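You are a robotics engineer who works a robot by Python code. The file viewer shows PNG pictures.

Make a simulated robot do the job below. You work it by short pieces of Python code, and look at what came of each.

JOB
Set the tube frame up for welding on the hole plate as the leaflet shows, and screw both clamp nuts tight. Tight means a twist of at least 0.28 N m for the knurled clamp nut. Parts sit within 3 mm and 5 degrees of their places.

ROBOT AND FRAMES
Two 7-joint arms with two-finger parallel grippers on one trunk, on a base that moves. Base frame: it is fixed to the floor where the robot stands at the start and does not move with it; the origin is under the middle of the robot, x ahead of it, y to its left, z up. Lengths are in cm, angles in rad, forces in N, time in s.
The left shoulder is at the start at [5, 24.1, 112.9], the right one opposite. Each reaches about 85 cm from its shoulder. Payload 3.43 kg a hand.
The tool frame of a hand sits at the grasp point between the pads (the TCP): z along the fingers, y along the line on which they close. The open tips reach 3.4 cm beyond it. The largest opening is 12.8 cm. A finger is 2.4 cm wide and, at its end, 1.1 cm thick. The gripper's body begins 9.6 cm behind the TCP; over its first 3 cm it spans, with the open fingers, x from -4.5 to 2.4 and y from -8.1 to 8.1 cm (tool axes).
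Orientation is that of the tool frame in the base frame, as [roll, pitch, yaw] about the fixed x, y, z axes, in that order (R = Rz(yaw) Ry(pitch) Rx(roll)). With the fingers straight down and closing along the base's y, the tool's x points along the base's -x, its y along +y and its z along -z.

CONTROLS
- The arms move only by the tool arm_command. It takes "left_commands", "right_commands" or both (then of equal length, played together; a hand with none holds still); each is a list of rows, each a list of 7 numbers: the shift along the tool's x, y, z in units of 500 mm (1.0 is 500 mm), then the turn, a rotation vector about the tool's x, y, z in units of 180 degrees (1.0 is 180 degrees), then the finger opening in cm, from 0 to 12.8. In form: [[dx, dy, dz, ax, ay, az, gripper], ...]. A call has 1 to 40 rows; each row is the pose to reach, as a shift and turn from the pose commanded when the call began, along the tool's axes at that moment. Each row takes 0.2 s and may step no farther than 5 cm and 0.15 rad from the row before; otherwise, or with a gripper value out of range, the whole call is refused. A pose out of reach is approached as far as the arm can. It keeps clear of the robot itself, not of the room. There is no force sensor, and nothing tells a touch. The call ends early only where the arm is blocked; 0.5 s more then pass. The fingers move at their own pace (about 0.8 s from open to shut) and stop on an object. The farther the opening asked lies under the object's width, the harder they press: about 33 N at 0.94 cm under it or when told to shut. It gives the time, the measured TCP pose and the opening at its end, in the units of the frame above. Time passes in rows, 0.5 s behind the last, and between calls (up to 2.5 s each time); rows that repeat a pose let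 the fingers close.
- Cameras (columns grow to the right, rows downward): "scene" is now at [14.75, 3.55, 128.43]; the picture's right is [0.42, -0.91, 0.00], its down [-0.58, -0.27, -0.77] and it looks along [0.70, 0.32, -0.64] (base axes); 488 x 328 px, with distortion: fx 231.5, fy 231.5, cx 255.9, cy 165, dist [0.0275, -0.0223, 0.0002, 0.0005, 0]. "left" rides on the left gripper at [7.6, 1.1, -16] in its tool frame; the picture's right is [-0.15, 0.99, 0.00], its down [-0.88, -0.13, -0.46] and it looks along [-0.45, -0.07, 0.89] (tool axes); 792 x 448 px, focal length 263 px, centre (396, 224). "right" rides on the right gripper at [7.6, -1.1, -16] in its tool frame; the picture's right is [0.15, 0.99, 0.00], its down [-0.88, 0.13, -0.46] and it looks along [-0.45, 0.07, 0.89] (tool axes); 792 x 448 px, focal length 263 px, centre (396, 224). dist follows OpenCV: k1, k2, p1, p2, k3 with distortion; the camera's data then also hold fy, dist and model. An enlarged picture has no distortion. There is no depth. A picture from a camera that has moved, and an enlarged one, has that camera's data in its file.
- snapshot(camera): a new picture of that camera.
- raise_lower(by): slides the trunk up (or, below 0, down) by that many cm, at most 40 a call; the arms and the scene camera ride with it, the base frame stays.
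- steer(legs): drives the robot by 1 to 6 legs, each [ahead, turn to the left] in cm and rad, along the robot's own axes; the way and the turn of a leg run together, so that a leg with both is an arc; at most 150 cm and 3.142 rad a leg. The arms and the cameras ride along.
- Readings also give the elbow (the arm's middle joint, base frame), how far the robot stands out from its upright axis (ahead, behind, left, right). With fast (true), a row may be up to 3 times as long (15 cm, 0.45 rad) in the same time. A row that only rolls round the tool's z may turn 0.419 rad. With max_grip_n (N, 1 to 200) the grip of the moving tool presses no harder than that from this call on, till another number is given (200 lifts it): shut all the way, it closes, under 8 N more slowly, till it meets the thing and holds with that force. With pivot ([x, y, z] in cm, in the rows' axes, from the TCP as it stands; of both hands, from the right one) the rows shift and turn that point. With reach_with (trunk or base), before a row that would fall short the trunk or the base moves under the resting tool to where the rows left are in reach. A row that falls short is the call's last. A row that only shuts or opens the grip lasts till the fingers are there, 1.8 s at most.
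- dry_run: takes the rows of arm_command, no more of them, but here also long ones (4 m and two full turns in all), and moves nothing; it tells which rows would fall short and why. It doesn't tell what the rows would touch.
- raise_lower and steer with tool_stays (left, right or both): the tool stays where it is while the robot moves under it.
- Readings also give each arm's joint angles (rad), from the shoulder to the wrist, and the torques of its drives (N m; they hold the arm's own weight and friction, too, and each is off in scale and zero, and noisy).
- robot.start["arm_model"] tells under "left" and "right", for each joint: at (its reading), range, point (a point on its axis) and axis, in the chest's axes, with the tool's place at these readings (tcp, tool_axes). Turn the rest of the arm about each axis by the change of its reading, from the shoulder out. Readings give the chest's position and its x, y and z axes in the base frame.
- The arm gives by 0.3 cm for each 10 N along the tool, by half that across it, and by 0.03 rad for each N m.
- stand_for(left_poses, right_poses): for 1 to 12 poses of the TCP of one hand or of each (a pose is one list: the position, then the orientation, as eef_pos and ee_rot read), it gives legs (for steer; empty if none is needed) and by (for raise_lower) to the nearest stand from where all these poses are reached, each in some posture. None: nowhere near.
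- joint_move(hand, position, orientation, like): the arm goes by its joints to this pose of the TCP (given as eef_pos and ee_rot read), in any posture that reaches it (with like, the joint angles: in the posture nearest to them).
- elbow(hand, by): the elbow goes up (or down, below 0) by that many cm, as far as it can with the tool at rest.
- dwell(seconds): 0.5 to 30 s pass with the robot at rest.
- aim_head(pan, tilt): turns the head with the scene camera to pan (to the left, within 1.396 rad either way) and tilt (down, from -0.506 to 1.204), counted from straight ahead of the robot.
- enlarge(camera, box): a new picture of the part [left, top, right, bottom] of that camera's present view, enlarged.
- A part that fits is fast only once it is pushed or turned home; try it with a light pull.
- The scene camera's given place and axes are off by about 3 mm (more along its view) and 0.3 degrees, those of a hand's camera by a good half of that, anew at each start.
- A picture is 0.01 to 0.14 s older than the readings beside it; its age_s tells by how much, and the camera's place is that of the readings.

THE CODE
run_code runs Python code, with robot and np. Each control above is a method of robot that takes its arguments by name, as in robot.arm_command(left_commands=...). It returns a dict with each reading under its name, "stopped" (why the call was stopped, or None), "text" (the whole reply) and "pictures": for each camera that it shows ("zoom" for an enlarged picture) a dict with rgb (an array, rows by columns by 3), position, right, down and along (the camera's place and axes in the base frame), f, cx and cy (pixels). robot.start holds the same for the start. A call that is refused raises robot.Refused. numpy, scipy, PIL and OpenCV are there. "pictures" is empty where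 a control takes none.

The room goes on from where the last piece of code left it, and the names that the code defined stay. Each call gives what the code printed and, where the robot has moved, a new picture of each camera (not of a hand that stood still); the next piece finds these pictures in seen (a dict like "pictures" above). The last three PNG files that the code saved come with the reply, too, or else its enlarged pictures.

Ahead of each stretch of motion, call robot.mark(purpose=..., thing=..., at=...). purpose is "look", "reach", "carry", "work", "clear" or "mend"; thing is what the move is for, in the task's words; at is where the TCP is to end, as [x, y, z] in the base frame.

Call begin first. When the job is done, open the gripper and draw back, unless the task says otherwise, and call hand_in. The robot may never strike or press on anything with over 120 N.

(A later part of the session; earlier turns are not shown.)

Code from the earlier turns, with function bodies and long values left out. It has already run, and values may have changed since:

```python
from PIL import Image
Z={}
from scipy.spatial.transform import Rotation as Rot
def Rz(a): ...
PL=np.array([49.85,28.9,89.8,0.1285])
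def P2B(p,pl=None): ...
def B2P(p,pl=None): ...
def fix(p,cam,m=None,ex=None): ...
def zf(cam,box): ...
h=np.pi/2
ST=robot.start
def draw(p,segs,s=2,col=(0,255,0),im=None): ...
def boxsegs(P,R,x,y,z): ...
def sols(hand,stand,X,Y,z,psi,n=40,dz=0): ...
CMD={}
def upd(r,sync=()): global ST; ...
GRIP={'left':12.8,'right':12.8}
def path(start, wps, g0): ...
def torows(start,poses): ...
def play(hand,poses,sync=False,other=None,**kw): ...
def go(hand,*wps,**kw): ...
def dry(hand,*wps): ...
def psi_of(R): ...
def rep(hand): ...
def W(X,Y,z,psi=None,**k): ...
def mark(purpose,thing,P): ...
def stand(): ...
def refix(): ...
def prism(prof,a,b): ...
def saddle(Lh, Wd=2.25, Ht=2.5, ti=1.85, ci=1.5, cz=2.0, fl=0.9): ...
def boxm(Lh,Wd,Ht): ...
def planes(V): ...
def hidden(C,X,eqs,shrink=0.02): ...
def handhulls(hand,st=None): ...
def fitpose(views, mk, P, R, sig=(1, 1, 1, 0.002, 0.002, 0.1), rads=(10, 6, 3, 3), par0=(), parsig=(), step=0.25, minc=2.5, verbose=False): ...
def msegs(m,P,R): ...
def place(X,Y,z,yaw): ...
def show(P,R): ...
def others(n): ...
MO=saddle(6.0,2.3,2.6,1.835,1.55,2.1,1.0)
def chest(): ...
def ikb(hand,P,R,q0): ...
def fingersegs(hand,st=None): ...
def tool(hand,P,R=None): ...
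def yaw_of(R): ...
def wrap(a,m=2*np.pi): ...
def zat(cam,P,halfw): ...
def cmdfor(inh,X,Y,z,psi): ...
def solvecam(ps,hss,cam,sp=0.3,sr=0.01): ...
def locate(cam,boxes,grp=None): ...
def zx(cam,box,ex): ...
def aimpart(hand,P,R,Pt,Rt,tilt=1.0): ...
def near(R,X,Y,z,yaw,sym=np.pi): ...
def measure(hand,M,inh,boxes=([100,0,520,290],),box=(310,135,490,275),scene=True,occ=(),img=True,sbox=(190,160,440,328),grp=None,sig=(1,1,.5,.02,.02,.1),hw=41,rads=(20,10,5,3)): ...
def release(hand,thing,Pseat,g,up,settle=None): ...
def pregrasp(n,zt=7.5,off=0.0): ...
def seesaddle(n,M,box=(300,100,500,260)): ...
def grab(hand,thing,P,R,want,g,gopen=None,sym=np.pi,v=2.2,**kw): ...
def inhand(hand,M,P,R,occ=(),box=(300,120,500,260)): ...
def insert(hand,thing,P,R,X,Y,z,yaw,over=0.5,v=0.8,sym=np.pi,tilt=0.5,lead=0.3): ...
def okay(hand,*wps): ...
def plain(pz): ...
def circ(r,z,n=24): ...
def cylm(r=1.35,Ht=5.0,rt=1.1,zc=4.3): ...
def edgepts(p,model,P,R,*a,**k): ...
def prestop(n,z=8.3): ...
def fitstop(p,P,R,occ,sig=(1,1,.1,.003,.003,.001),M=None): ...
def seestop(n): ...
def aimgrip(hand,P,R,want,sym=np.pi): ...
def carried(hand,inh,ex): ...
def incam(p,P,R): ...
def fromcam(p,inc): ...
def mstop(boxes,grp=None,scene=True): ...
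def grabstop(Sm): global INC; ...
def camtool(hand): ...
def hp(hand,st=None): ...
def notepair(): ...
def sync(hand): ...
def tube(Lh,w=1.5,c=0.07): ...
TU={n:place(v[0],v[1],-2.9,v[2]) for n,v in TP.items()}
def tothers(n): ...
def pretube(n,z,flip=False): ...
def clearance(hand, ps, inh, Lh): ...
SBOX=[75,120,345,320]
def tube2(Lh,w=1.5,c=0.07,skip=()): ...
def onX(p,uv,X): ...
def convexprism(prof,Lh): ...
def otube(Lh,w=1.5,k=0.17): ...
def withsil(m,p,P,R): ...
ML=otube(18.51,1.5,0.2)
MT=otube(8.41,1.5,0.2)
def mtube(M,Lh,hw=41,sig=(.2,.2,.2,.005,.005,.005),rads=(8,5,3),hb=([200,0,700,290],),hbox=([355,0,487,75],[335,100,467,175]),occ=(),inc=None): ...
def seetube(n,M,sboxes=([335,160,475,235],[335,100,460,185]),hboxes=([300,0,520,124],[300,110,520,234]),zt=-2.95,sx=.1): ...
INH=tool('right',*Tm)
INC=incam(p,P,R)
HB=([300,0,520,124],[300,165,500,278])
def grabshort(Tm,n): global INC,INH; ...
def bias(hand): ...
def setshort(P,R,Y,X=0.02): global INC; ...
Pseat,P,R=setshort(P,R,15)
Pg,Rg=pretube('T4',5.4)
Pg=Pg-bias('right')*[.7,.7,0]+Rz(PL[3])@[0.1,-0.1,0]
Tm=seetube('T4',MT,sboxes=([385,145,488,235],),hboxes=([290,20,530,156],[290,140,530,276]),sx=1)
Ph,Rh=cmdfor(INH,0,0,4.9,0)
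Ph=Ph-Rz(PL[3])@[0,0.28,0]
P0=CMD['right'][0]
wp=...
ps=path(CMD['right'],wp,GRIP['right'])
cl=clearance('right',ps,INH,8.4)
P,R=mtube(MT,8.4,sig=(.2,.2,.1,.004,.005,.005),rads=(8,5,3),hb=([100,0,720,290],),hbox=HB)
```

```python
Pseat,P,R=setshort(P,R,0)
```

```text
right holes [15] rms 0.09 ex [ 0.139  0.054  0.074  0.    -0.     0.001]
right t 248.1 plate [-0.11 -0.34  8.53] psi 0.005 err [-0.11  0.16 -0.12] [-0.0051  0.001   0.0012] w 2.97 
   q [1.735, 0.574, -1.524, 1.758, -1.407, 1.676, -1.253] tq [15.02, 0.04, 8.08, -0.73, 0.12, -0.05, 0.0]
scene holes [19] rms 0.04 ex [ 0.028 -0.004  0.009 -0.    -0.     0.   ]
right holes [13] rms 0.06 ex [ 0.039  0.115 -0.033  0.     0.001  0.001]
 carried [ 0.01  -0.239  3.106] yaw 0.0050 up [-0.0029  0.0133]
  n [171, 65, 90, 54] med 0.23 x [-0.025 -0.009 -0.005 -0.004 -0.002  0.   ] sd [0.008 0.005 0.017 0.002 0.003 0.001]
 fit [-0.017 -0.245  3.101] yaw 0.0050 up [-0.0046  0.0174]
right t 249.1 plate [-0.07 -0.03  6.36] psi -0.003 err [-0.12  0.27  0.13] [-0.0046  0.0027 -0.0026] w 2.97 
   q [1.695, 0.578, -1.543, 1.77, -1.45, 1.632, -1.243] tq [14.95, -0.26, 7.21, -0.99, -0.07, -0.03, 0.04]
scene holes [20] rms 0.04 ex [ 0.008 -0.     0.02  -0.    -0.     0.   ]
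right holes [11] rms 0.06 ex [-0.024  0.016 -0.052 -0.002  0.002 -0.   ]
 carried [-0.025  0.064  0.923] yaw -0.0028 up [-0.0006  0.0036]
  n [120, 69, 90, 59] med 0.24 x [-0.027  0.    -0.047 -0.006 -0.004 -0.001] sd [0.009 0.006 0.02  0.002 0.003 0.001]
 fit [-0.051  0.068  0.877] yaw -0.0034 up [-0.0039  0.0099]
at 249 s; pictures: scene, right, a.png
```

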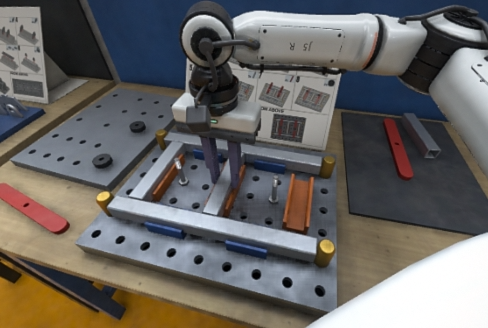

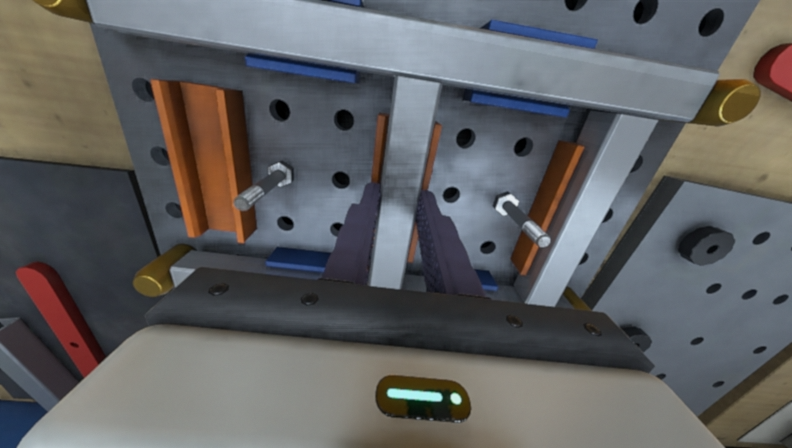

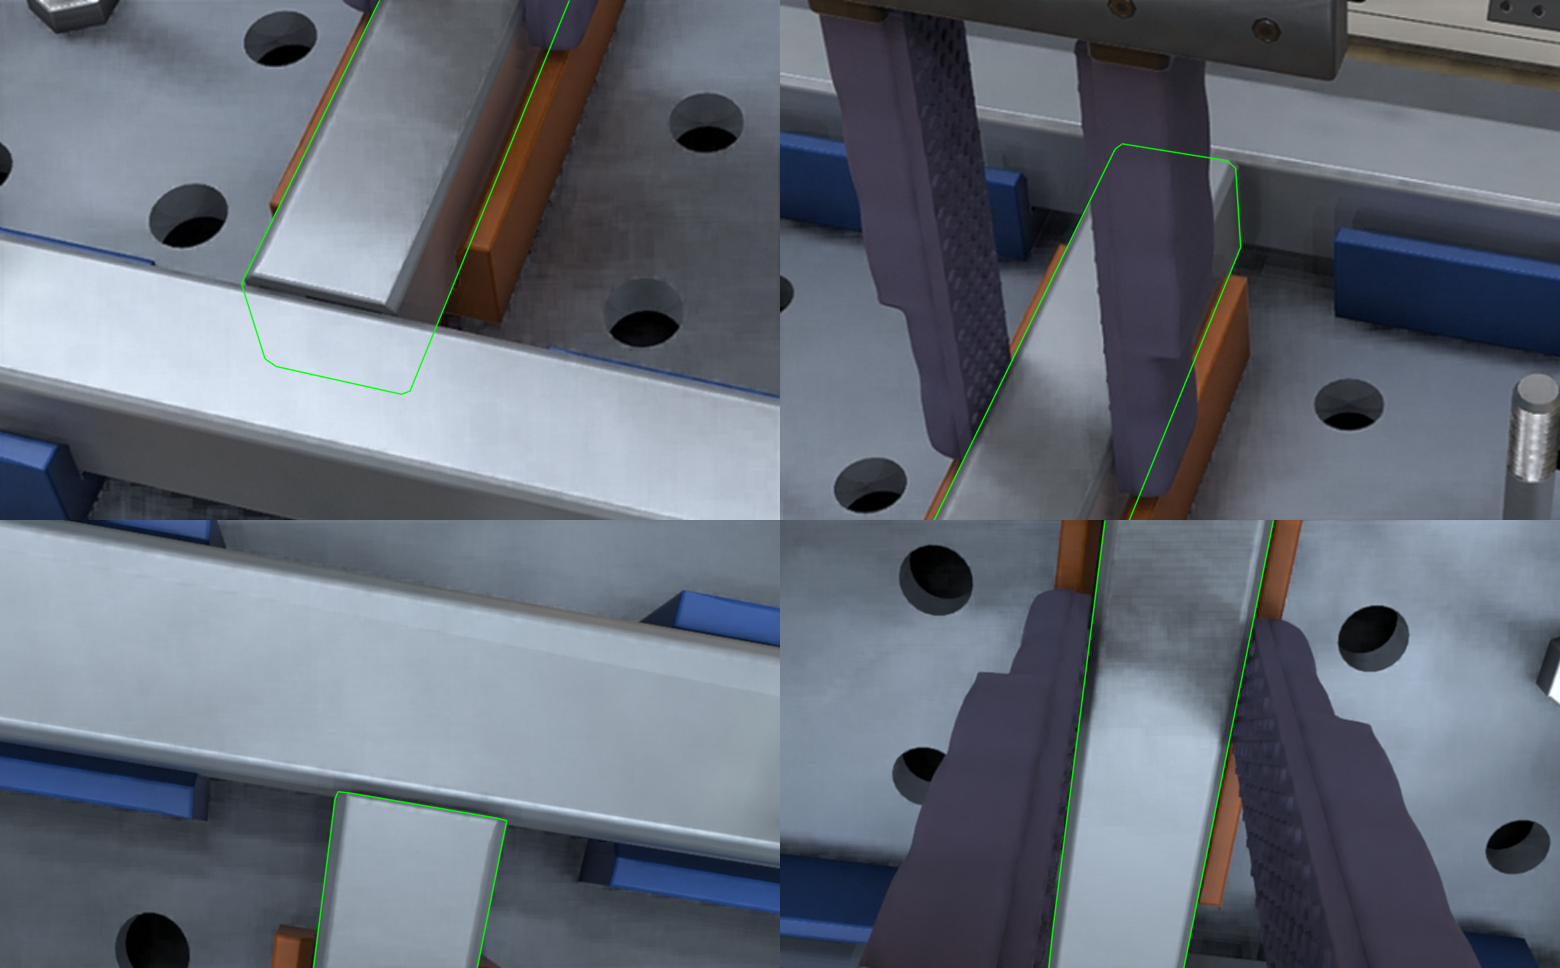

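```python
release('right','short tube',Pseat+[0,0,-0.08],4.2,4.0); notepair()
exS=locate('scene',(SBOX,)); ps=zx('scene',[375,100,470,165],exS)
P,R=fitpose([(ps,[])],MT,np.r_[TU['T5'][0][:2],PL[2]-2.95],Rz(yaw_of(TU['T5'][1])),sig=(1,1,.003,.001,.001,.1),rads=(14,8,4,3),step=.12,verbose=True); print(show(P,R)); TU['T5']=(P,R)
Pg,Rg=pretube('T5',5.4); Pg=Pg-Rz(PL[3])@[0,0.28,0]
P0=CMD['right'][0]
wp=[dict(P=P0+Rz(PL[3])@[2,-0.5,2.4],r=2),dict(P=P2B([13,-20,12.5]),r=10),dict(P=Pg+[0,0,2],R=Rg,r=3),dict(P=Pg,v=2)]
dry('right',*wp,dict(P=Pg-[0,0,3.2]))
```

```text
right t 250.8 plate [ 0.03 -0.22 10.44] psi -0.003 err [-0.02  0.08  0.04] [ 0.0039  0.0046 -0.0021] w 4.16 
   q [1.756, 0.578, -1.492, 1.742, -1.386, 1.7, -1.257] tq [13.47, -0.05, 6.37, -0.64, 0.11, -0.02, 0.0]
scene holes [21] rms 0.04 ex [ 0.012 -0.01   0.004 -0.     0.     0.   ]
  n [372] med 0.06 x [ 0.396 -0.436 -0.     0.    -0.    -0.001] sd [0.016 0.006 0.003 0.001 0.001 0.001]
[ 33.521 -45.196  -2.95 ] yaw 0.1685 up [-0.0001 -0.    ]
19 right hand would fall short: row 16, 17, 18, 19 (row 16: joint 7 at its end (1 is at the shoulder); short by 0.5 cm and 0.0 rad; another posture of the arm reaches the last pose; with reach_with the robot looks for a place from which the rows are in reach)
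at 251 s; pictures: scene, right, 749_zoom.png, 750_zoom.png
```

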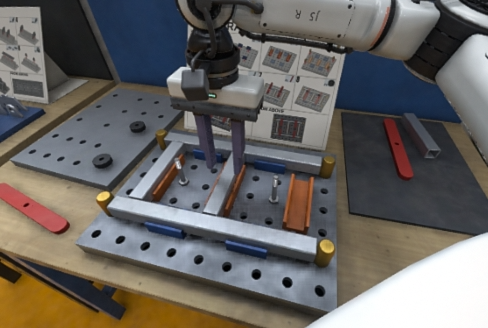

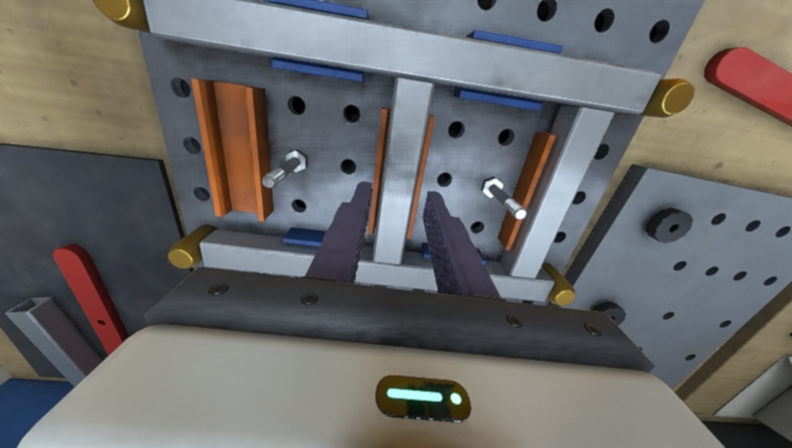

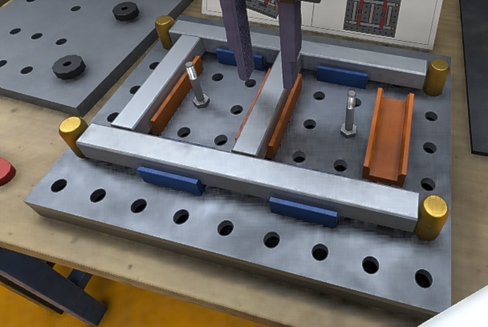

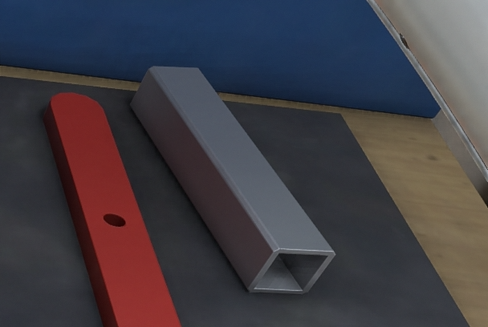

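```python
for dyaw,off in ((0.04,0),(0.07,0),(0.04,0.8),(0.07,0.8),(0.1,0.8)):
    Rg2=Rz(-dyaw)@Rg; Pg2=Pg+Rg[:,0]*off
    print(dyaw,off,end=' '); dry('right',wp[0],wp[1],dict(P=Pg2+[0,0,2],R=Rg2,r=3),dict(P=Pg2,v=2),dict(P=Pg2-[0,0,3.2]))
```

```text
0.04 0 19 every row is in reach
0.07 0 19 every row is in reach
0.04 0.8 19 every row is in reach
0.07 0.8 19 every row is in reach
0.1 0.8 19 every row is in reach
at 251 s; pictures: scene
```

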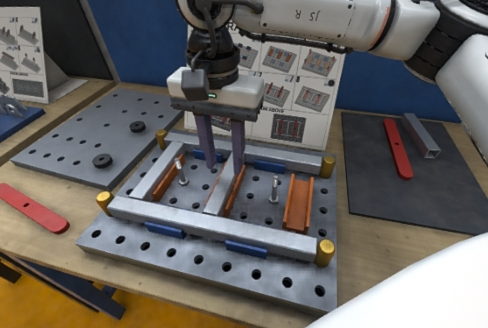

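```python
Rg2=Rz(-0.06)@Rg; Pg2=Pg+Rg[:,0]*0.3
wp=[wp[0],wp[1],dict(P=Pg2+[0,0,2],R=Rg2,r=3,g=4.4),dict(P=Pg2,v=2)]
mark('reach','short tube',Pg2)
okay('right',*wp); go('right',*wp); notepair()
Tm=seetube('T5',MT,sboxes=([375,100,470,165],),hboxes=([290,20,530,156],[290,140,530,276]),sx=1)
```

```text
right t 254.5 plate [ 33.25 -45.26   5.36] psi 0.109 err [ 0.01  0.32 -0.04] [-0.0009  0.0011  0.0008] w 4.29 
   q [1.648, 1.307, -1.503, 0.873, -1.648, 1.695, -2.99] tq [8.79, -0.98, 4.56, 0.86, -0.01, -0.13, 0.04]
scene holes [21] rms 0.04 ex [-0.007 -0.001  0.018 -0.     0.     0.   ]
  n [324] med 0.05 x [ 0.014  0.003  0.     0.    -0.     0.001] sd [0.017 0.006 0.003 0.001 0.001 0.001]
scene [ 33.535 -45.194  -2.95 ] yaw 0.1691 up [-0.0002 -0.    ]
  n [109, 230] med 0.37 x [-0.105  0.138  0.091  0.001 -0.001 -0.001] sd [0.007 0.006 0.017 0.002 0.002 0.001]
hand [ 33.448 -45.044  -2.859] yaw 0.1676 up [-0.0018 -0.001 ] [-0.24  0.2   8.22]
at 254 s; pictures: scene, right, a.png, b.png
```

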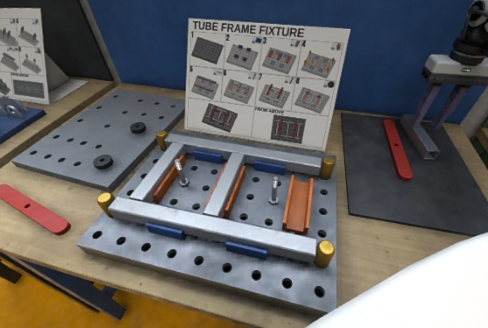

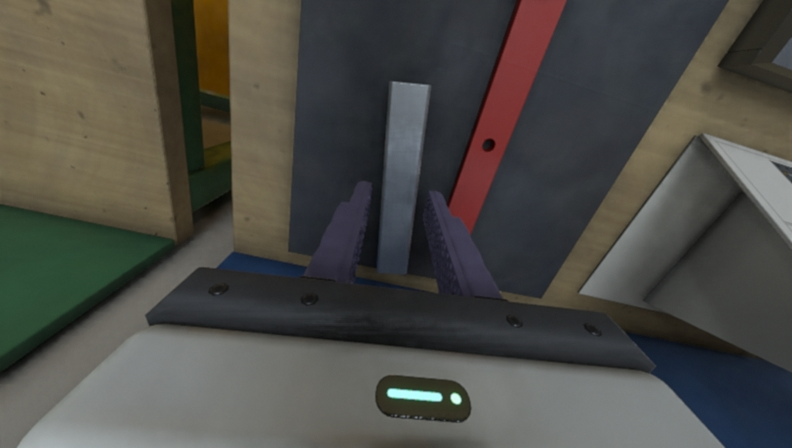

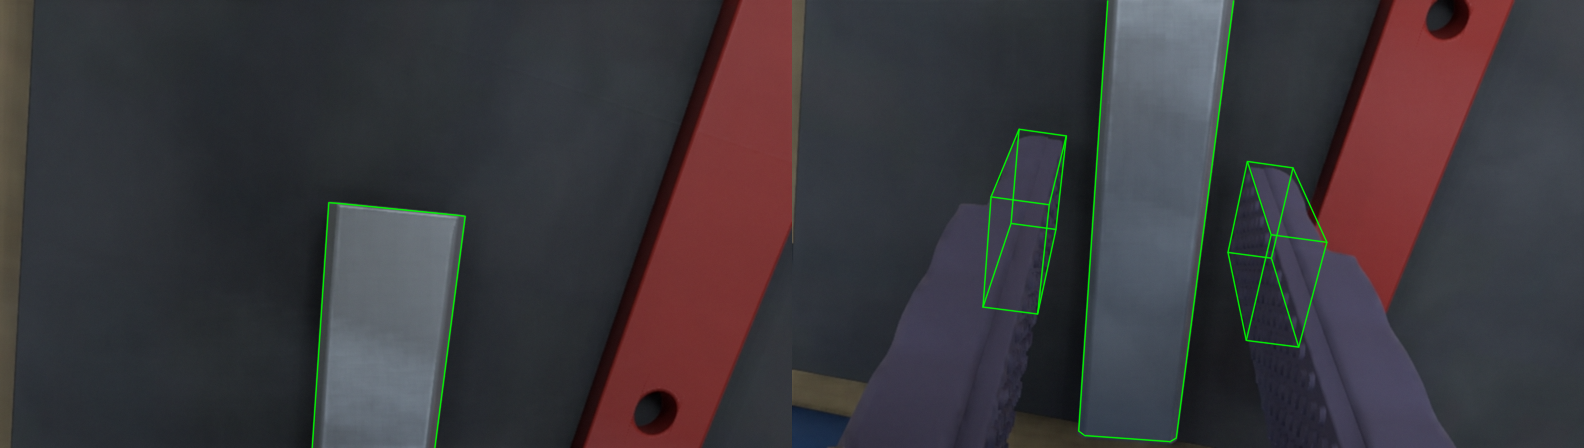

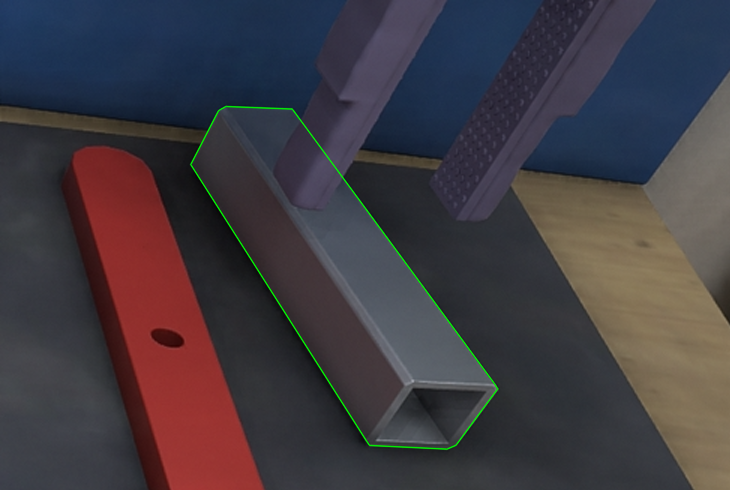

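```python
Z['r23_s']=zf('right',[400,0,600,240])
Rq=Rz(yaw_of(hp('right')[1])-np.pi-0.012)
Tq=(Tm[0]+Rq[:,0]*(-0.25)+[0,0,-0.05],Rq)
grab('right','short tube',*Tq,(0,0.05,5.25),1.6,v=1.5); notepair()
assert 2.7<ST['right_gripper_width']<3.1
ph=[zf('right',b) for b in HB]; Pt,Rt=hp('right'); t=tool('right',Tm[0]); t[1]=0.05
P,R=fitpose([(p,handhulls('right')) for p in ph],MT,Pt+Rt@t,Rz(yaw_of(Rt)-np.pi),sig=(.3,.3,.05,.002,.002,.02),rads=(20,10,4),step=.12,minc=1.5,verbose=True)
INH=tool('right',P,R); INC=incam(ph[0],P,R); print(show(P,R),INH[0].round(2)); TU.pop('T5')
Image.fromarray(np.hstack([draw(p,msegs(withsil(MT,p,P,R),P,R)+fingersegs('right'),1) for p in ph])).save('b.png')
Ph,Rh=cmdfor(INH,0,-15,4.9,0); Ph=Ph-Rz(PL[3])@[0,0.28,0]; P0=CMD['right'][0]
wp=[dict(P=P0+Rz(PL[3])@[-.3,0,2.0],v=1.5),dict(P=P0+Rz(PL[3])@[-7,3,9.8],R=Rh,r=4),dict(P=Ph+Rz(PL[3])@[0.5,-1.5,2.2],r=2),dict(P=Ph,v=1.5)]
ps=path(CMD['right'],wp,GRIP['right']); cl=clearance('right',ps,INH,8.4); print(len(ps),cl); assert cl.min()>1
okay('right',*wp)
mark('carry','short tube',Ph)
go('right',*wp); notepair()
P,R=mtube(MT,8.4,sig=(.2,.2,.1,.004,.005,.005),rads=(8,5,3),hb=([280,0,740,290],),hbox=HB)
```

```text
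right t 256.1 plate [ 33.21 -45.1    2.21] psi 0.102 err [ 0.02  0.33 -0.17] [-0.      0.0026  0.0051] w 2.97 
   q [1.571, 1.318, -1.513, 0.894, -1.607, 1.618, -2.971] tq [8.79, 0.39, 4.83, 0.14, 0.05, -0.08, 0.07]
  n [62, 61] med 0.07 x [0.002 0.001 0.048 0.    0.    0.008] sd [0.008 0.007 0.03  0.002 0.002 0.001]
[ 33.448 -45.025  -2.811] yaw 0.1093 up [ 0.0003 -0.0001] [-0.25  0.05  5.02]
16 [3.2 1.7 8.2]
right t 259.7 plate [ -0.38 -14.88   9.97] psi -0.003 err [-0.13  0.45  0.05] [ 0.0017 -0.0013 -0.0033] w 2.97 
   q [1.81, 1.038, -1.489, 2.197, -1.3, 1.73, -1.255] tq [10.37, -0.81, 6.73, -1.7, 0.11, -0.08, 0.02]
scene holes [21] rms 0.03 ex [ 0.015  0.     0.009 -0.    -0.     0.   ]
right holes [11] rms 0.06 ex [-0.038 -0.005  0.011  0.001 -0.001 -0.   ]
 carried [ -0.135 -14.895   4.93 ] yaw 0.0042 up [-0.0027 -0.0002]
  n [168, 64, 51, 64] med 0.52 x [ 0.049 -0.017 -0.187 -0.    -0.005  0.009] sd [0.007 0.007 0.012 0.003 0.002 0.001]
 fit [ -0.088 -14.918   4.743] yaw 0.0130 up [-0.0072  0.0005]
at 260 s; pictures: scene, right, b.png, a.png
```

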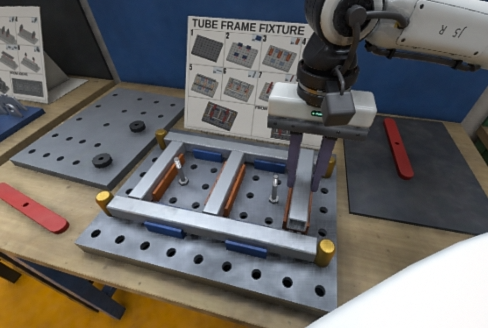

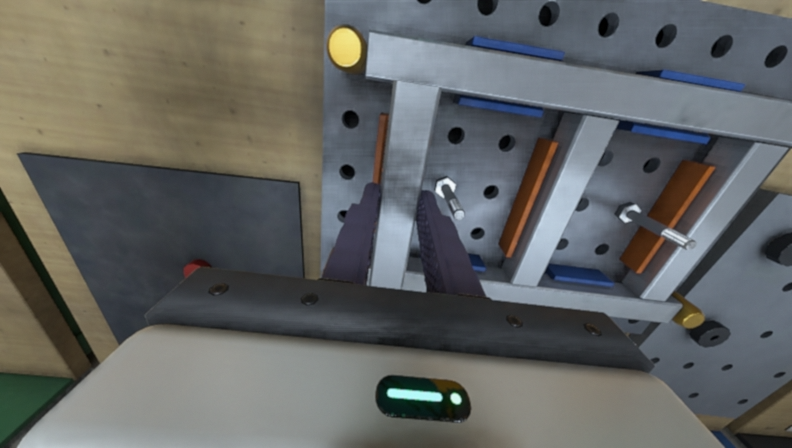

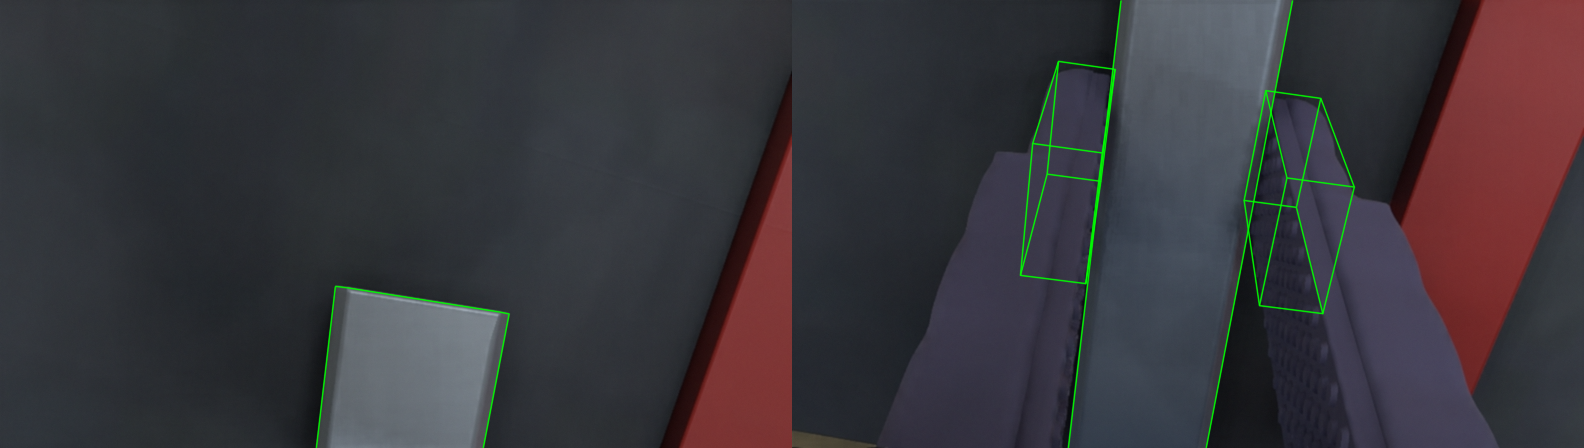

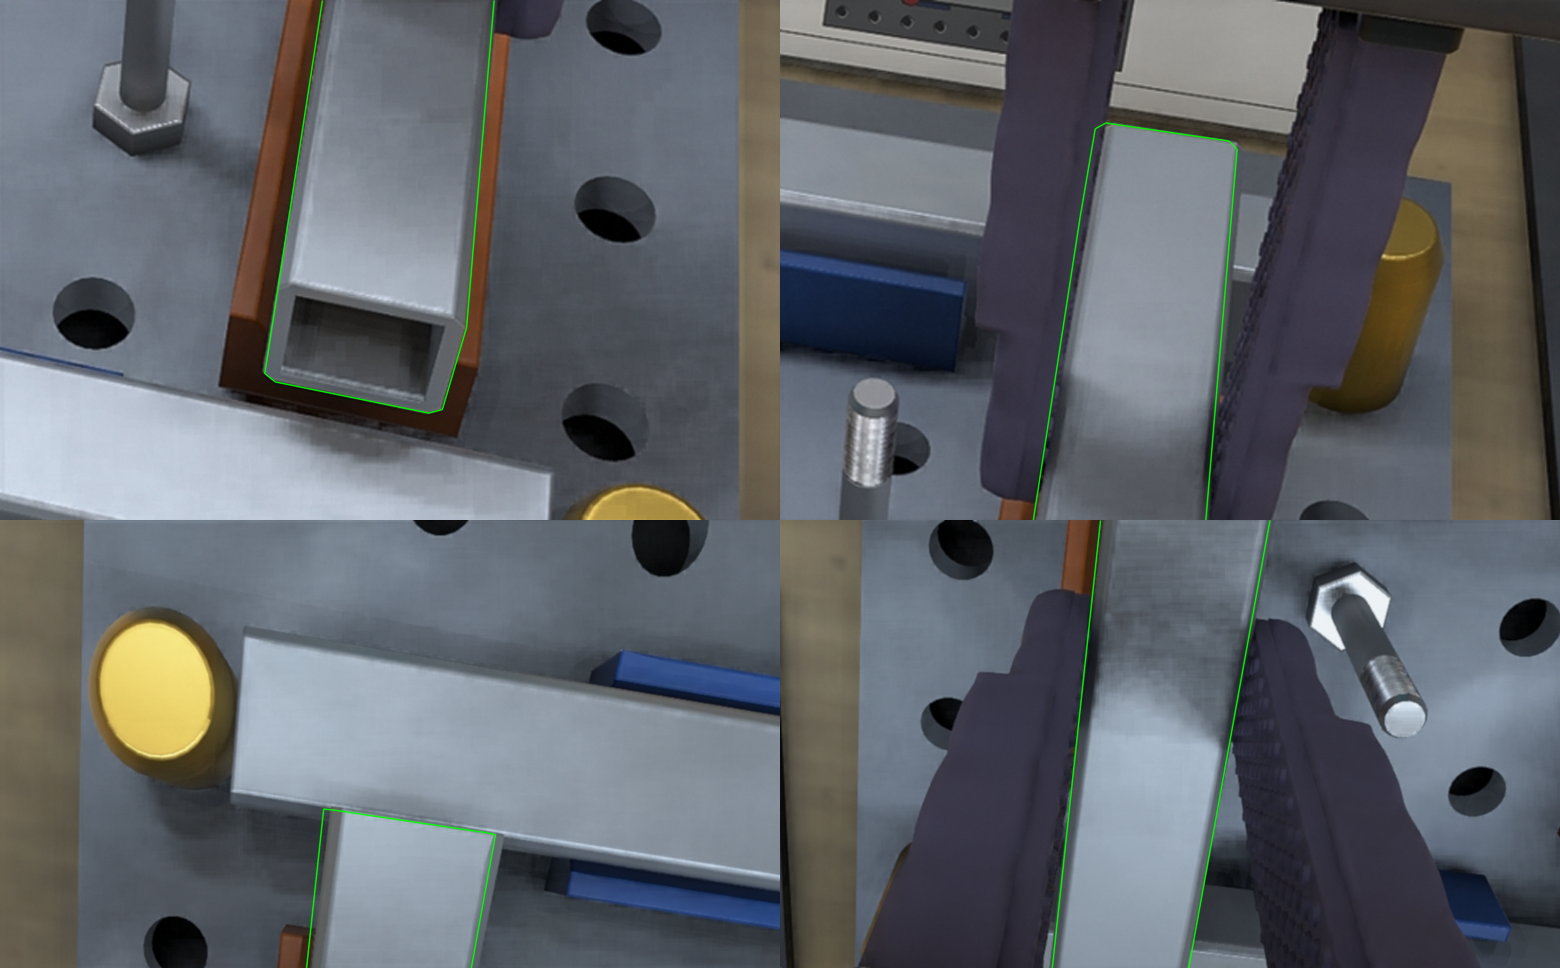

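```python
exR=locate('right',([280,0,740,290],)); exS=locate('scene',(SBOX,)); p=zx('right',HB[0],exR)
Pq,Rq=fromcam(p,INC); INC=incam(p,Pq+Rz(PL[3])@[0.03,0,-0.14],Rq)
P,R=mtube(MT,8.4,sig=(.1,.1,.05,.003,.003,.003),rads=(4,3,2),hb=([280,0,740,290],),hbox=HB)
oc=handhulls('right')+[V@R.T+P for V in MT['H']]
pa=zx('right',[350,15,500,100],exR); pb=zx('right',[540,60,740,173],exR)
ends=[fix(zat('scene',P2B([x,y,3]),41)['raw'],'scene',None,exS) for x in (-10,10) for y in (-15,15)]
Pa,Ra=fitpose([(q,oc) for q in (pa,pb,ends[0],ends[1])],ML,*place(-10.0,-0.03,0.93,h),sig=(.2,.2,.01,.001,.001,.01),rads=(6,4,2),step=.12,minc=1.5,verbose=True); print('near',show(Pa,Ra))
Pb,Rb=fitpose([(q,oc) for q in ends[2:]],ML,*place(10.04,0.05,0.93,h),sig=(.2,.2,.01,.001,.001,.01),rads=(6,4,2),step=.12,minc=1.5,verbose=True); print('far',show(Pb,Rb))
for Y in (-15,0,15): print(Y,'inner faces',(B2P(Pa+Ra[:,0]*Y)[0]+1.5).round(3),(B2P(Pb+Rb[:,0]*Y)[0]-1.5).round(3))
Image.fromarray(np.hstack([draw(pa,msegs(withsil(ML,pa,Pa,Ra),Pa,Ra),1),draw(ends[2],msegs(withsil(ML,ends[2],Pb,Rb),Pb,Rb),448/ends[2]['rgb'].shape[0])[:448]])).save('b.png')
```

```text
right holes [11] rms 0.06 ex [-0.037 -0.004  0.01   0.001 -0.001 -0.   ]
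scene holes [21] rms 0.03 ex [ 0.015  0.     0.01  -0.    -0.     0.   ]
scene holes [21] rms 0.03 ex [ 0.014  0.     0.009 -0.    -0.     0.   ]
right holes [11] rms 0.06 ex [-0.037 -0.004  0.01   0.001 -0.001 -0.   ]
 carried [ -0.105 -14.895   4.791] yaw 0.0042 up [-0.0027 -0.0002]
  n [166, 64, 46, 63] med 0.42 x [ 0.018 -0.021 -0.047 -0.    -0.004  0.009] sd [0.006 0.006 0.011 0.002 0.001 0.001]
 fit [ -0.089 -14.918   4.745] yaw 0.0127 up [-0.0065  0.0005]
  n [175, 279, 193, 245] med 0.28 x [-0.018  0.028 -0.026  0.    -0.002  0.005] sd [0.002 0.004 0.004 0.    0.001 0.   ]
near [-10.015  -0.      0.904] yaw 1.5757 up [-0.0022  0.0003]
  n [35, 196] med 0.06 x [-0.04   0.054 -0.001 -0.     0.    -0.006] sd [0.013 0.021 0.01  0.001 0.001 0.001]
far [10.007  0.109  0.929] yaw 1.5647 up [0. 0.]
-15 inner faces -8.442 8.415
0 inner faces -8.515 8.507
15 inner faces -8.588 8.598
at 260 s; pictures: a.png, b.png
```

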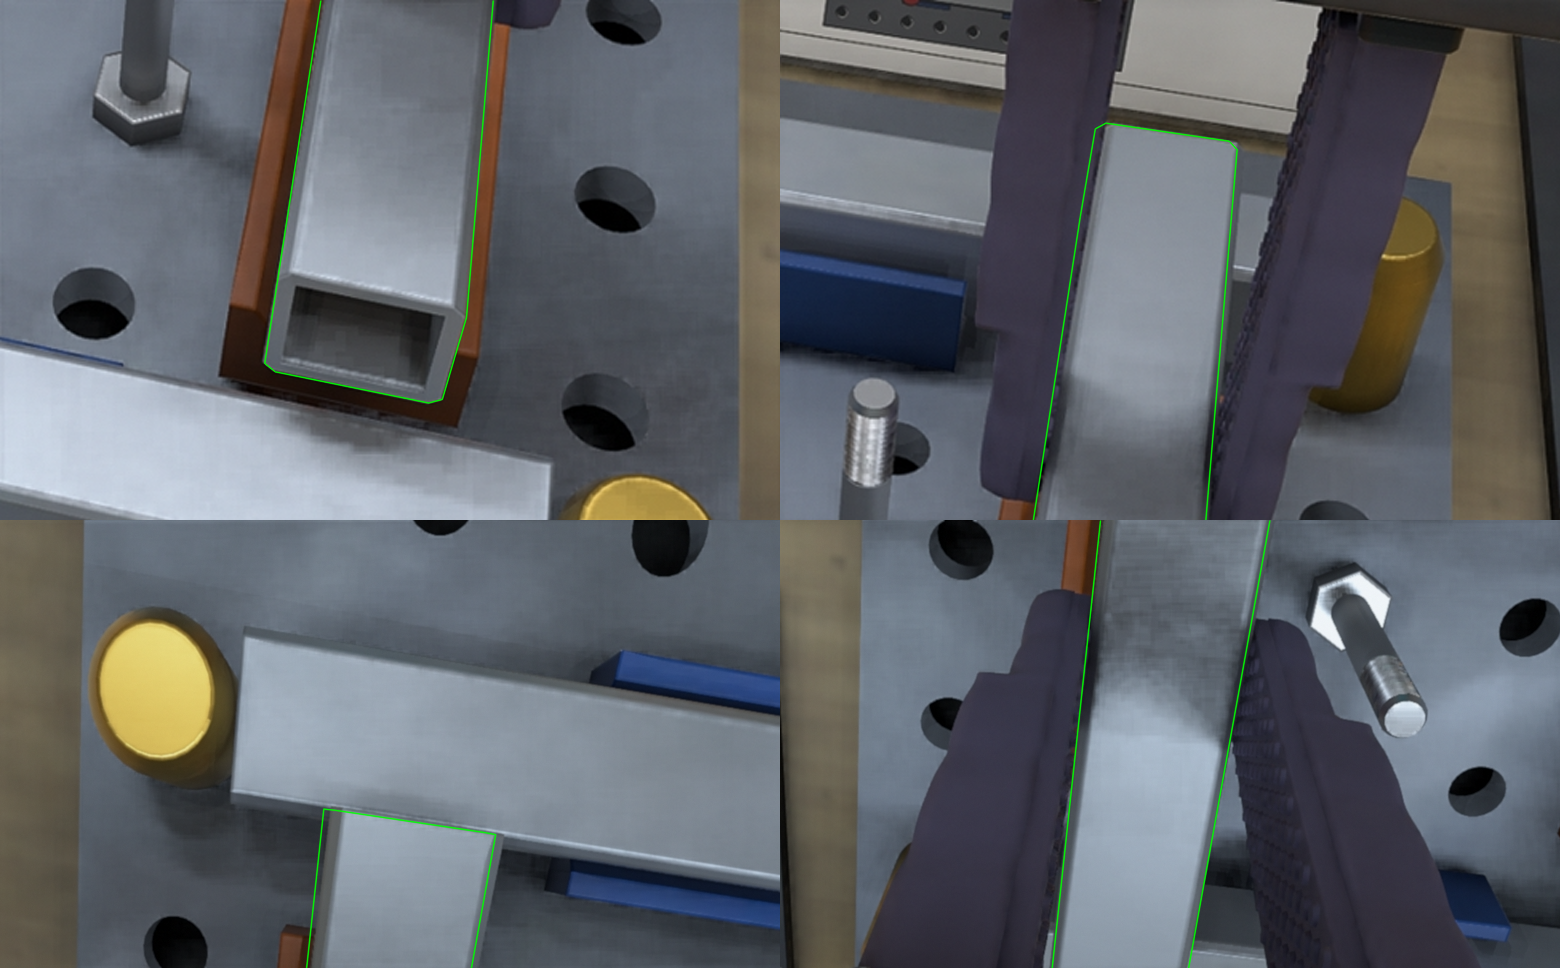

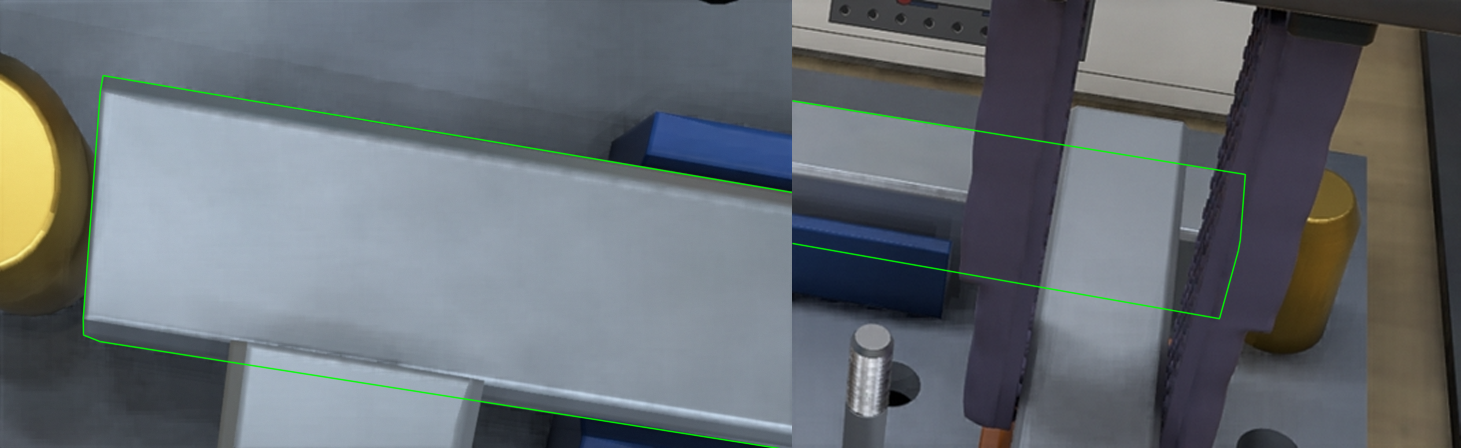

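```python
R=Rot.from_rotvec(Rz(PL[3])@[0,-0.004,0]).as_matrix()@Rz(0.009+PL[3]); P=P2B([-0.095,-14.9,4.76])
Pseat,P,R=setshort(P,R,-15,X=-0.01)
```

```text
right holes [10] rms 0.04 ex [-0.041 -0.006  0.018  0.001 -0.001 -0.   ]
right t 260.8 plate [ -0.21 -15.32   8.15] psi -0.011 err [-0.05  0.11 -0.02] [-0.0001 -0.0028 -0.0023] w 2.97 
   q [1.772, 1.058, -1.508, 2.22, -1.347, 1.698, -1.253] tq [9.91, -0.4, 6.36, -1.05, 0.02, -0.15, -0.02]
scene holes [21] rms 0.03 ex [ 0.024 -0.006  0.017 -0.    -0.     0.   ]
right holes [9] rms 0.04 ex [ 0.14  -0.018 -0.044  0.     0.001  0.   ]
 carried [ 1.1000e-02 -1.5118e+01  2.9870e+00] yaw 0.0013 up [-0.0037 -0.0005]
  n [164, 79, 62, 72] med 0.12 x [-0.035 -0.049  0.371 -0.008  0.003 -0.007] sd [0.006 0.005 0.01  0.002 0.002 0.   ]
 fit [ -0.03  -15.162   3.359] yaw -0.0061 up [0.0006 0.0069]
Traceback (most recent call last):
  File "code96", line 3, in <module>
    Pseat,P,R=setshort(P,R,-15,X=-0.01)
              ~~~~~~~~^^^^^^^^^^^^^^^^^
  File "code87", line 8, in setshort
    assert B2P(P)[2]<3.3 and abs(R[2,0])<0.02
           ^^^^^^^^^^^^^^^^^^^^^^^^^^^^^^^^^^
AssertionError
at 261 s; pictures: scene, right, a.png
```

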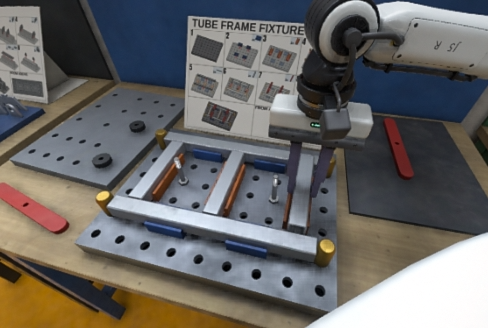

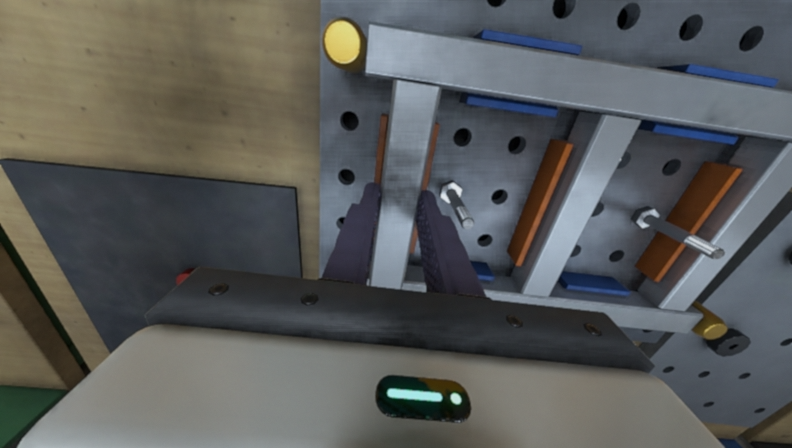

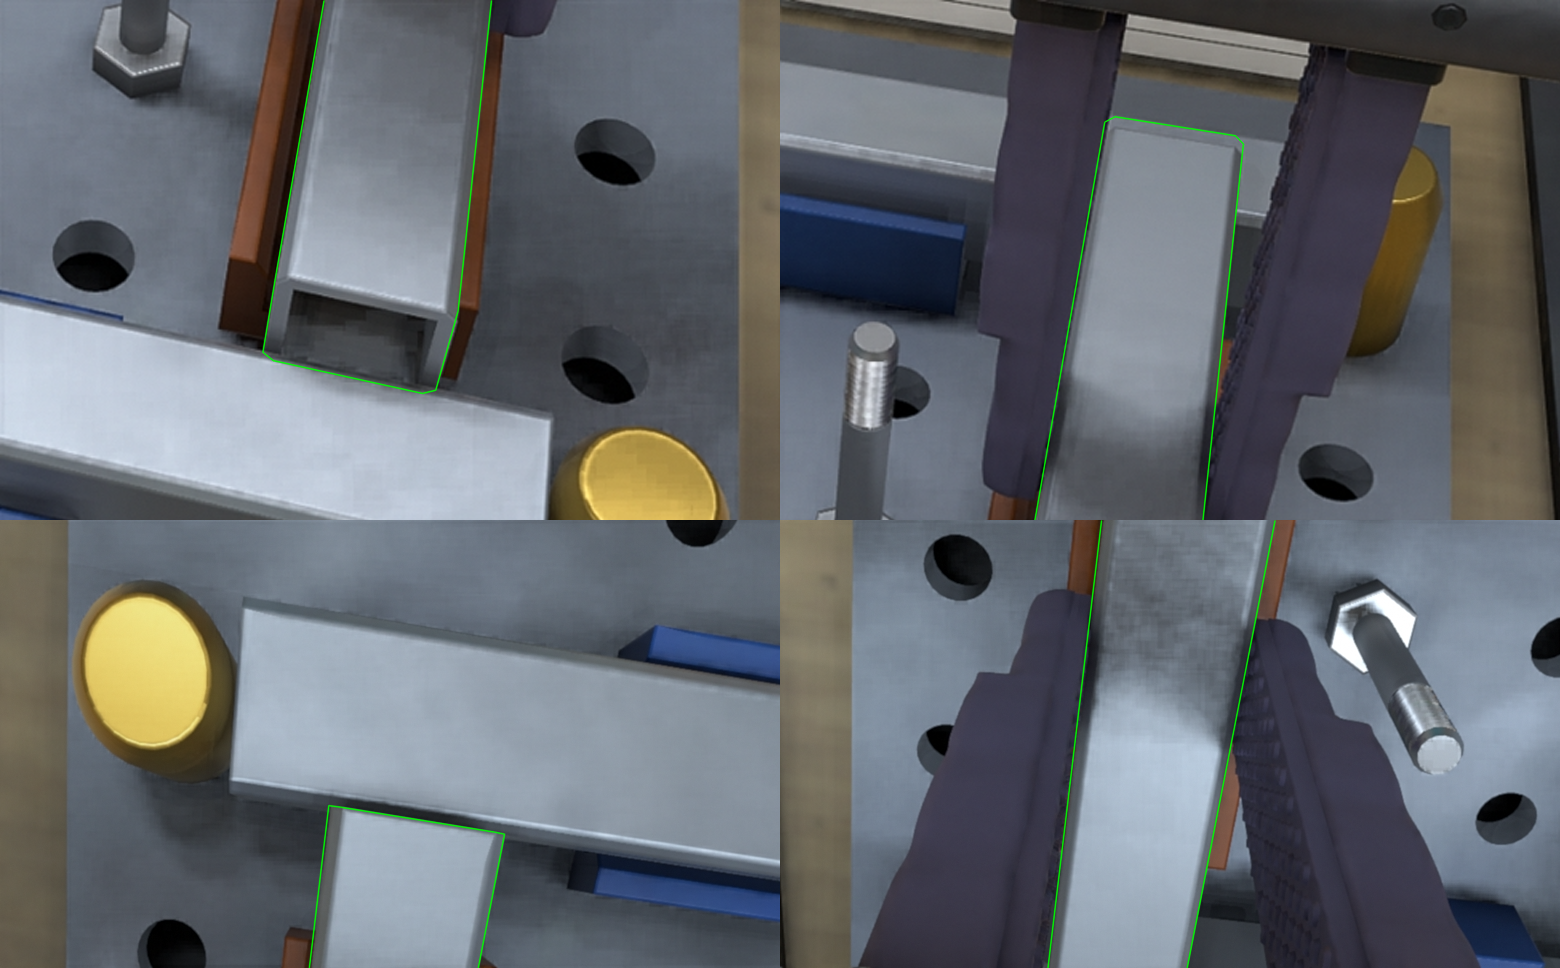

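```python
P,R=place(0.0,-15.14,3.0,-0.003)
Pseat=insert('right','short tube',P,R,-0.01,-15,0.93,0,over=0.25,v=0.7,tilt=0,lead=0.2)
ocl=[V@Ra.T+Pa for V in ML['H']]+[V@Rz(PL[3]).T+P2B([0,-15,0]) for V in MO['H']]
P,R=mtube(MT,8.4,sig=(.1,.1,.1,.004,.005,.005),rads=(6,4,3),hb=([280,0,740,290],),hbox=HB,occ=ocl)
```

```text
right t 261.9 plate [ -0.24 -15.02   5.97] psi -0.010 err [-0.07  0.27  0.13] [-0.001  -0.0018 -0.0042] w 2.97 
   q [1.723, 1.059, -1.532, 2.232, -1.407, 1.66, -1.25] tq [7.6, -1.08, 4.8, -0.02, 0.29, -0.33, 0.11]
scene holes [21] rms 0.04 ex [ 0.029  0.014  0.02   0.    -0.     0.   ]
right holes [9] rms 0.11 ex [-0.006 -0.033 -0.066 -0.001  0.001  0.002]
 carried [ 6.0000e-03 -1.4968e+01  8.3400e-01] yaw 0.0010 up [-0.0041 -0.0004]
  n [110, 69, 62, 63] med 0.36 x [-0.061 -0.025  0.176 -0.01   0.02  -0.005] sd [0.007 0.006 0.019 0.002 0.002 0.001]
 fit [ -0.058 -14.985   1.011] yaw -0.0040 up [0.0172 0.0074]
at 262 s; pictures: scene, right, a.png
```

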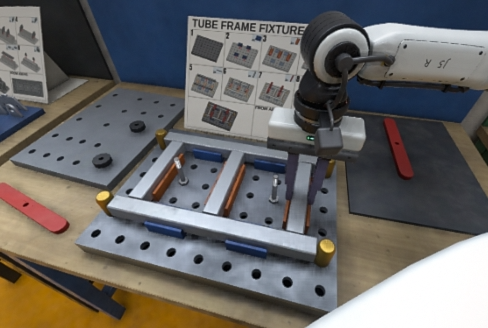

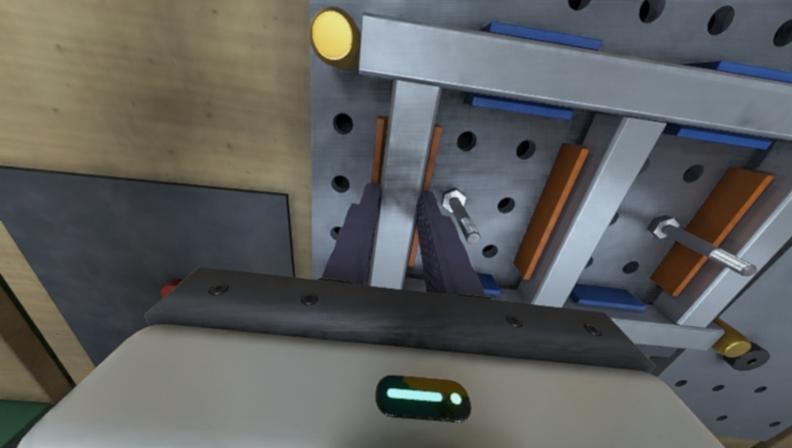

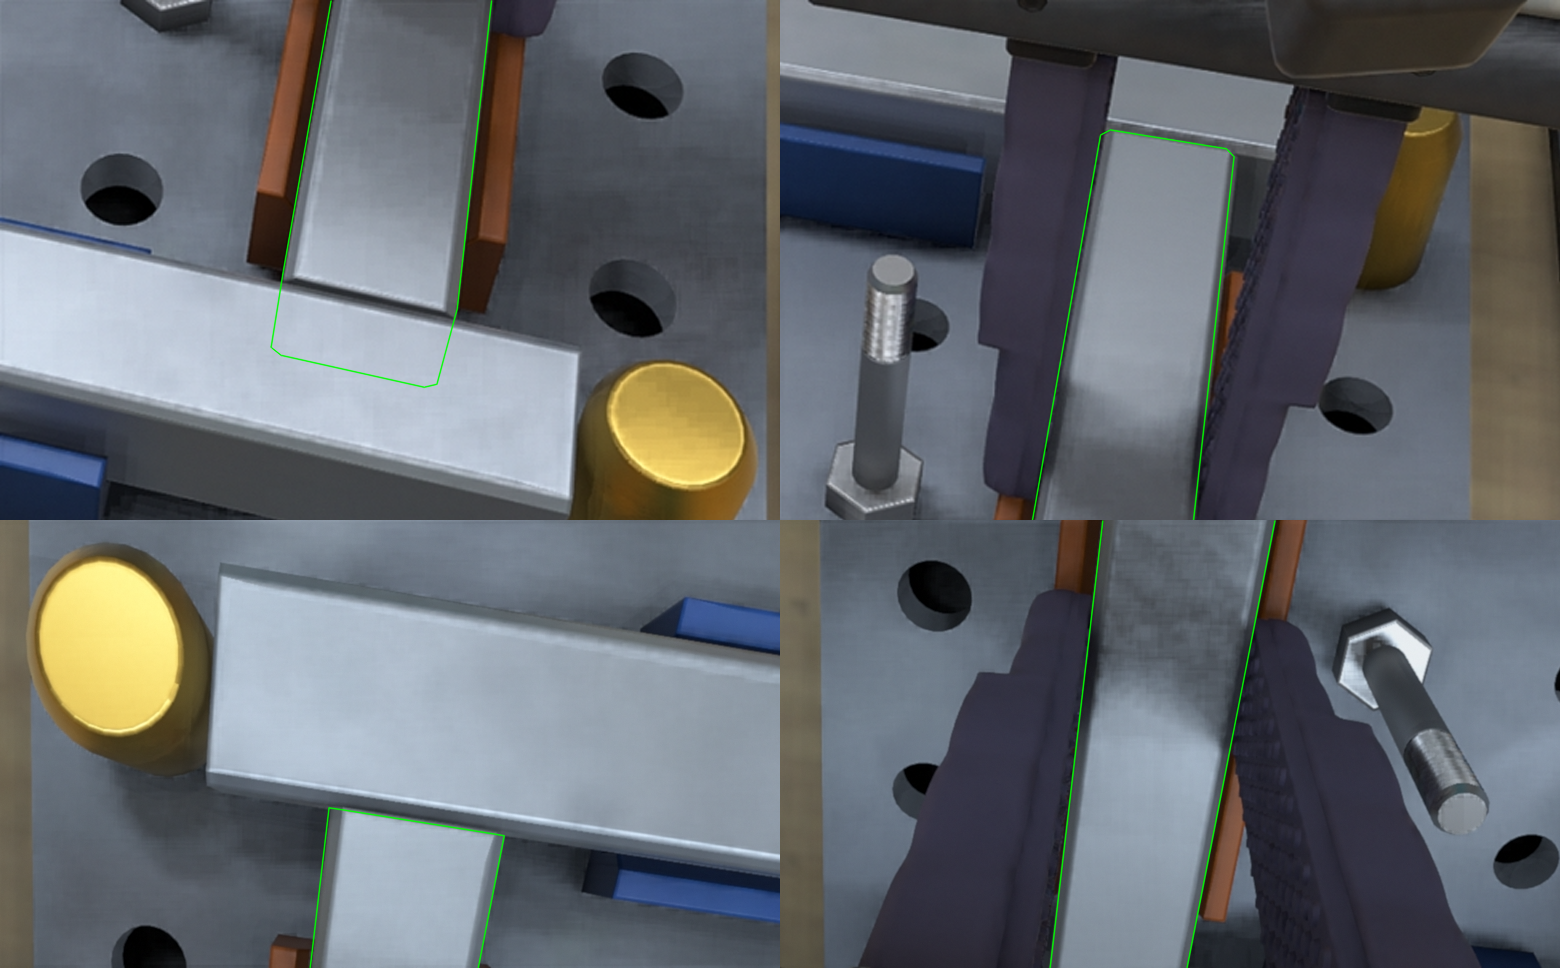

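```python
release('right','short tube',Pseat+[0,0,-0.1],4.2,4.0); notepair()
def strap(Lh,w,t,rh):
    a=np.linspace(-h,h,7); pts=[(Lh-w+w*np.cos(x),w*np.sin(x)) for x in a]; pts+= [(-x,-y) for x,y in pts]
    E=[]
    for k in range(len(pts)):
        p0,p1=pts[k],pts[(k+1)%len(pts)]
        for z in (0,t): E.append(([*p0,z],[*p1,z]))
    E+=circ(rh,t,16)
    return dict(E=np.array(E,float),H=[np.array([[x,y,z] for x,y in pts for z in (0,t)])])
exS=locate('scene',(SBOX,)); Z['s24']=zx('scene',[355,110,455,185],exS)
v=[(Z['s24'],[]),(Z['r20_b'],[])]
P,R,par=fitpose(v,strap,*place(27.85,-38.7,-2.95,0.03),sig=(1,1,.02,.002,.002,.1),par0=(12.5,1.5,1.3,0.55),parsig=(.4,.1,.2,.1),rads=(12,8,4,3),step=.15,verbose=True); print(show(P,R),par)
S2=(P,R); MST=strap(*par)
Image.fromarray(draw(Z['s24'],msegs(MST,P,R),2.5)).save('a.png'); Image.fromarray(draw(Z['r20_b'],msegs(MST,P,R),1.5)).save('b.png')
```

```text
right t 263.6 plate [ -0.3  -14.86   9.91] psi -0.010 err [-0.13  0.43 -0.09] [ 0.0007 -0.0026 -0.0042] w 4.18 
   q [1.787, 1.038, -1.47, 2.196, -1.311, 1.737, -1.248] tq [9.13, -0.6, 5.25, -1.2, 0.02, -0.07, -0.01]
scene holes [22] rms 0.16 ex [ 0.033  0.031  0.01   0.    -0.     0.   ]
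  n [532, 532] med 0.36 x [-7.9000e-02  5.8000e-02  1.1100e-01 -4.0000e-03  1.0000e-03 -3.0000e-03
  1.2529e+01  1.4420e+00  1.2050e+00  5.3400e-01] sd [0.022 0.006 0.016 0.002 0.001 0.001 0.023 0.004 0.014 0.021]
[ 27.779 -38.632  -2.839] yaw 0.0268 up [0.0014 0.0037] [12.52920833  1.4423913   1.20548539  0.53373595]
at 264 s; pictures: scene, right, a.png, b.png
```

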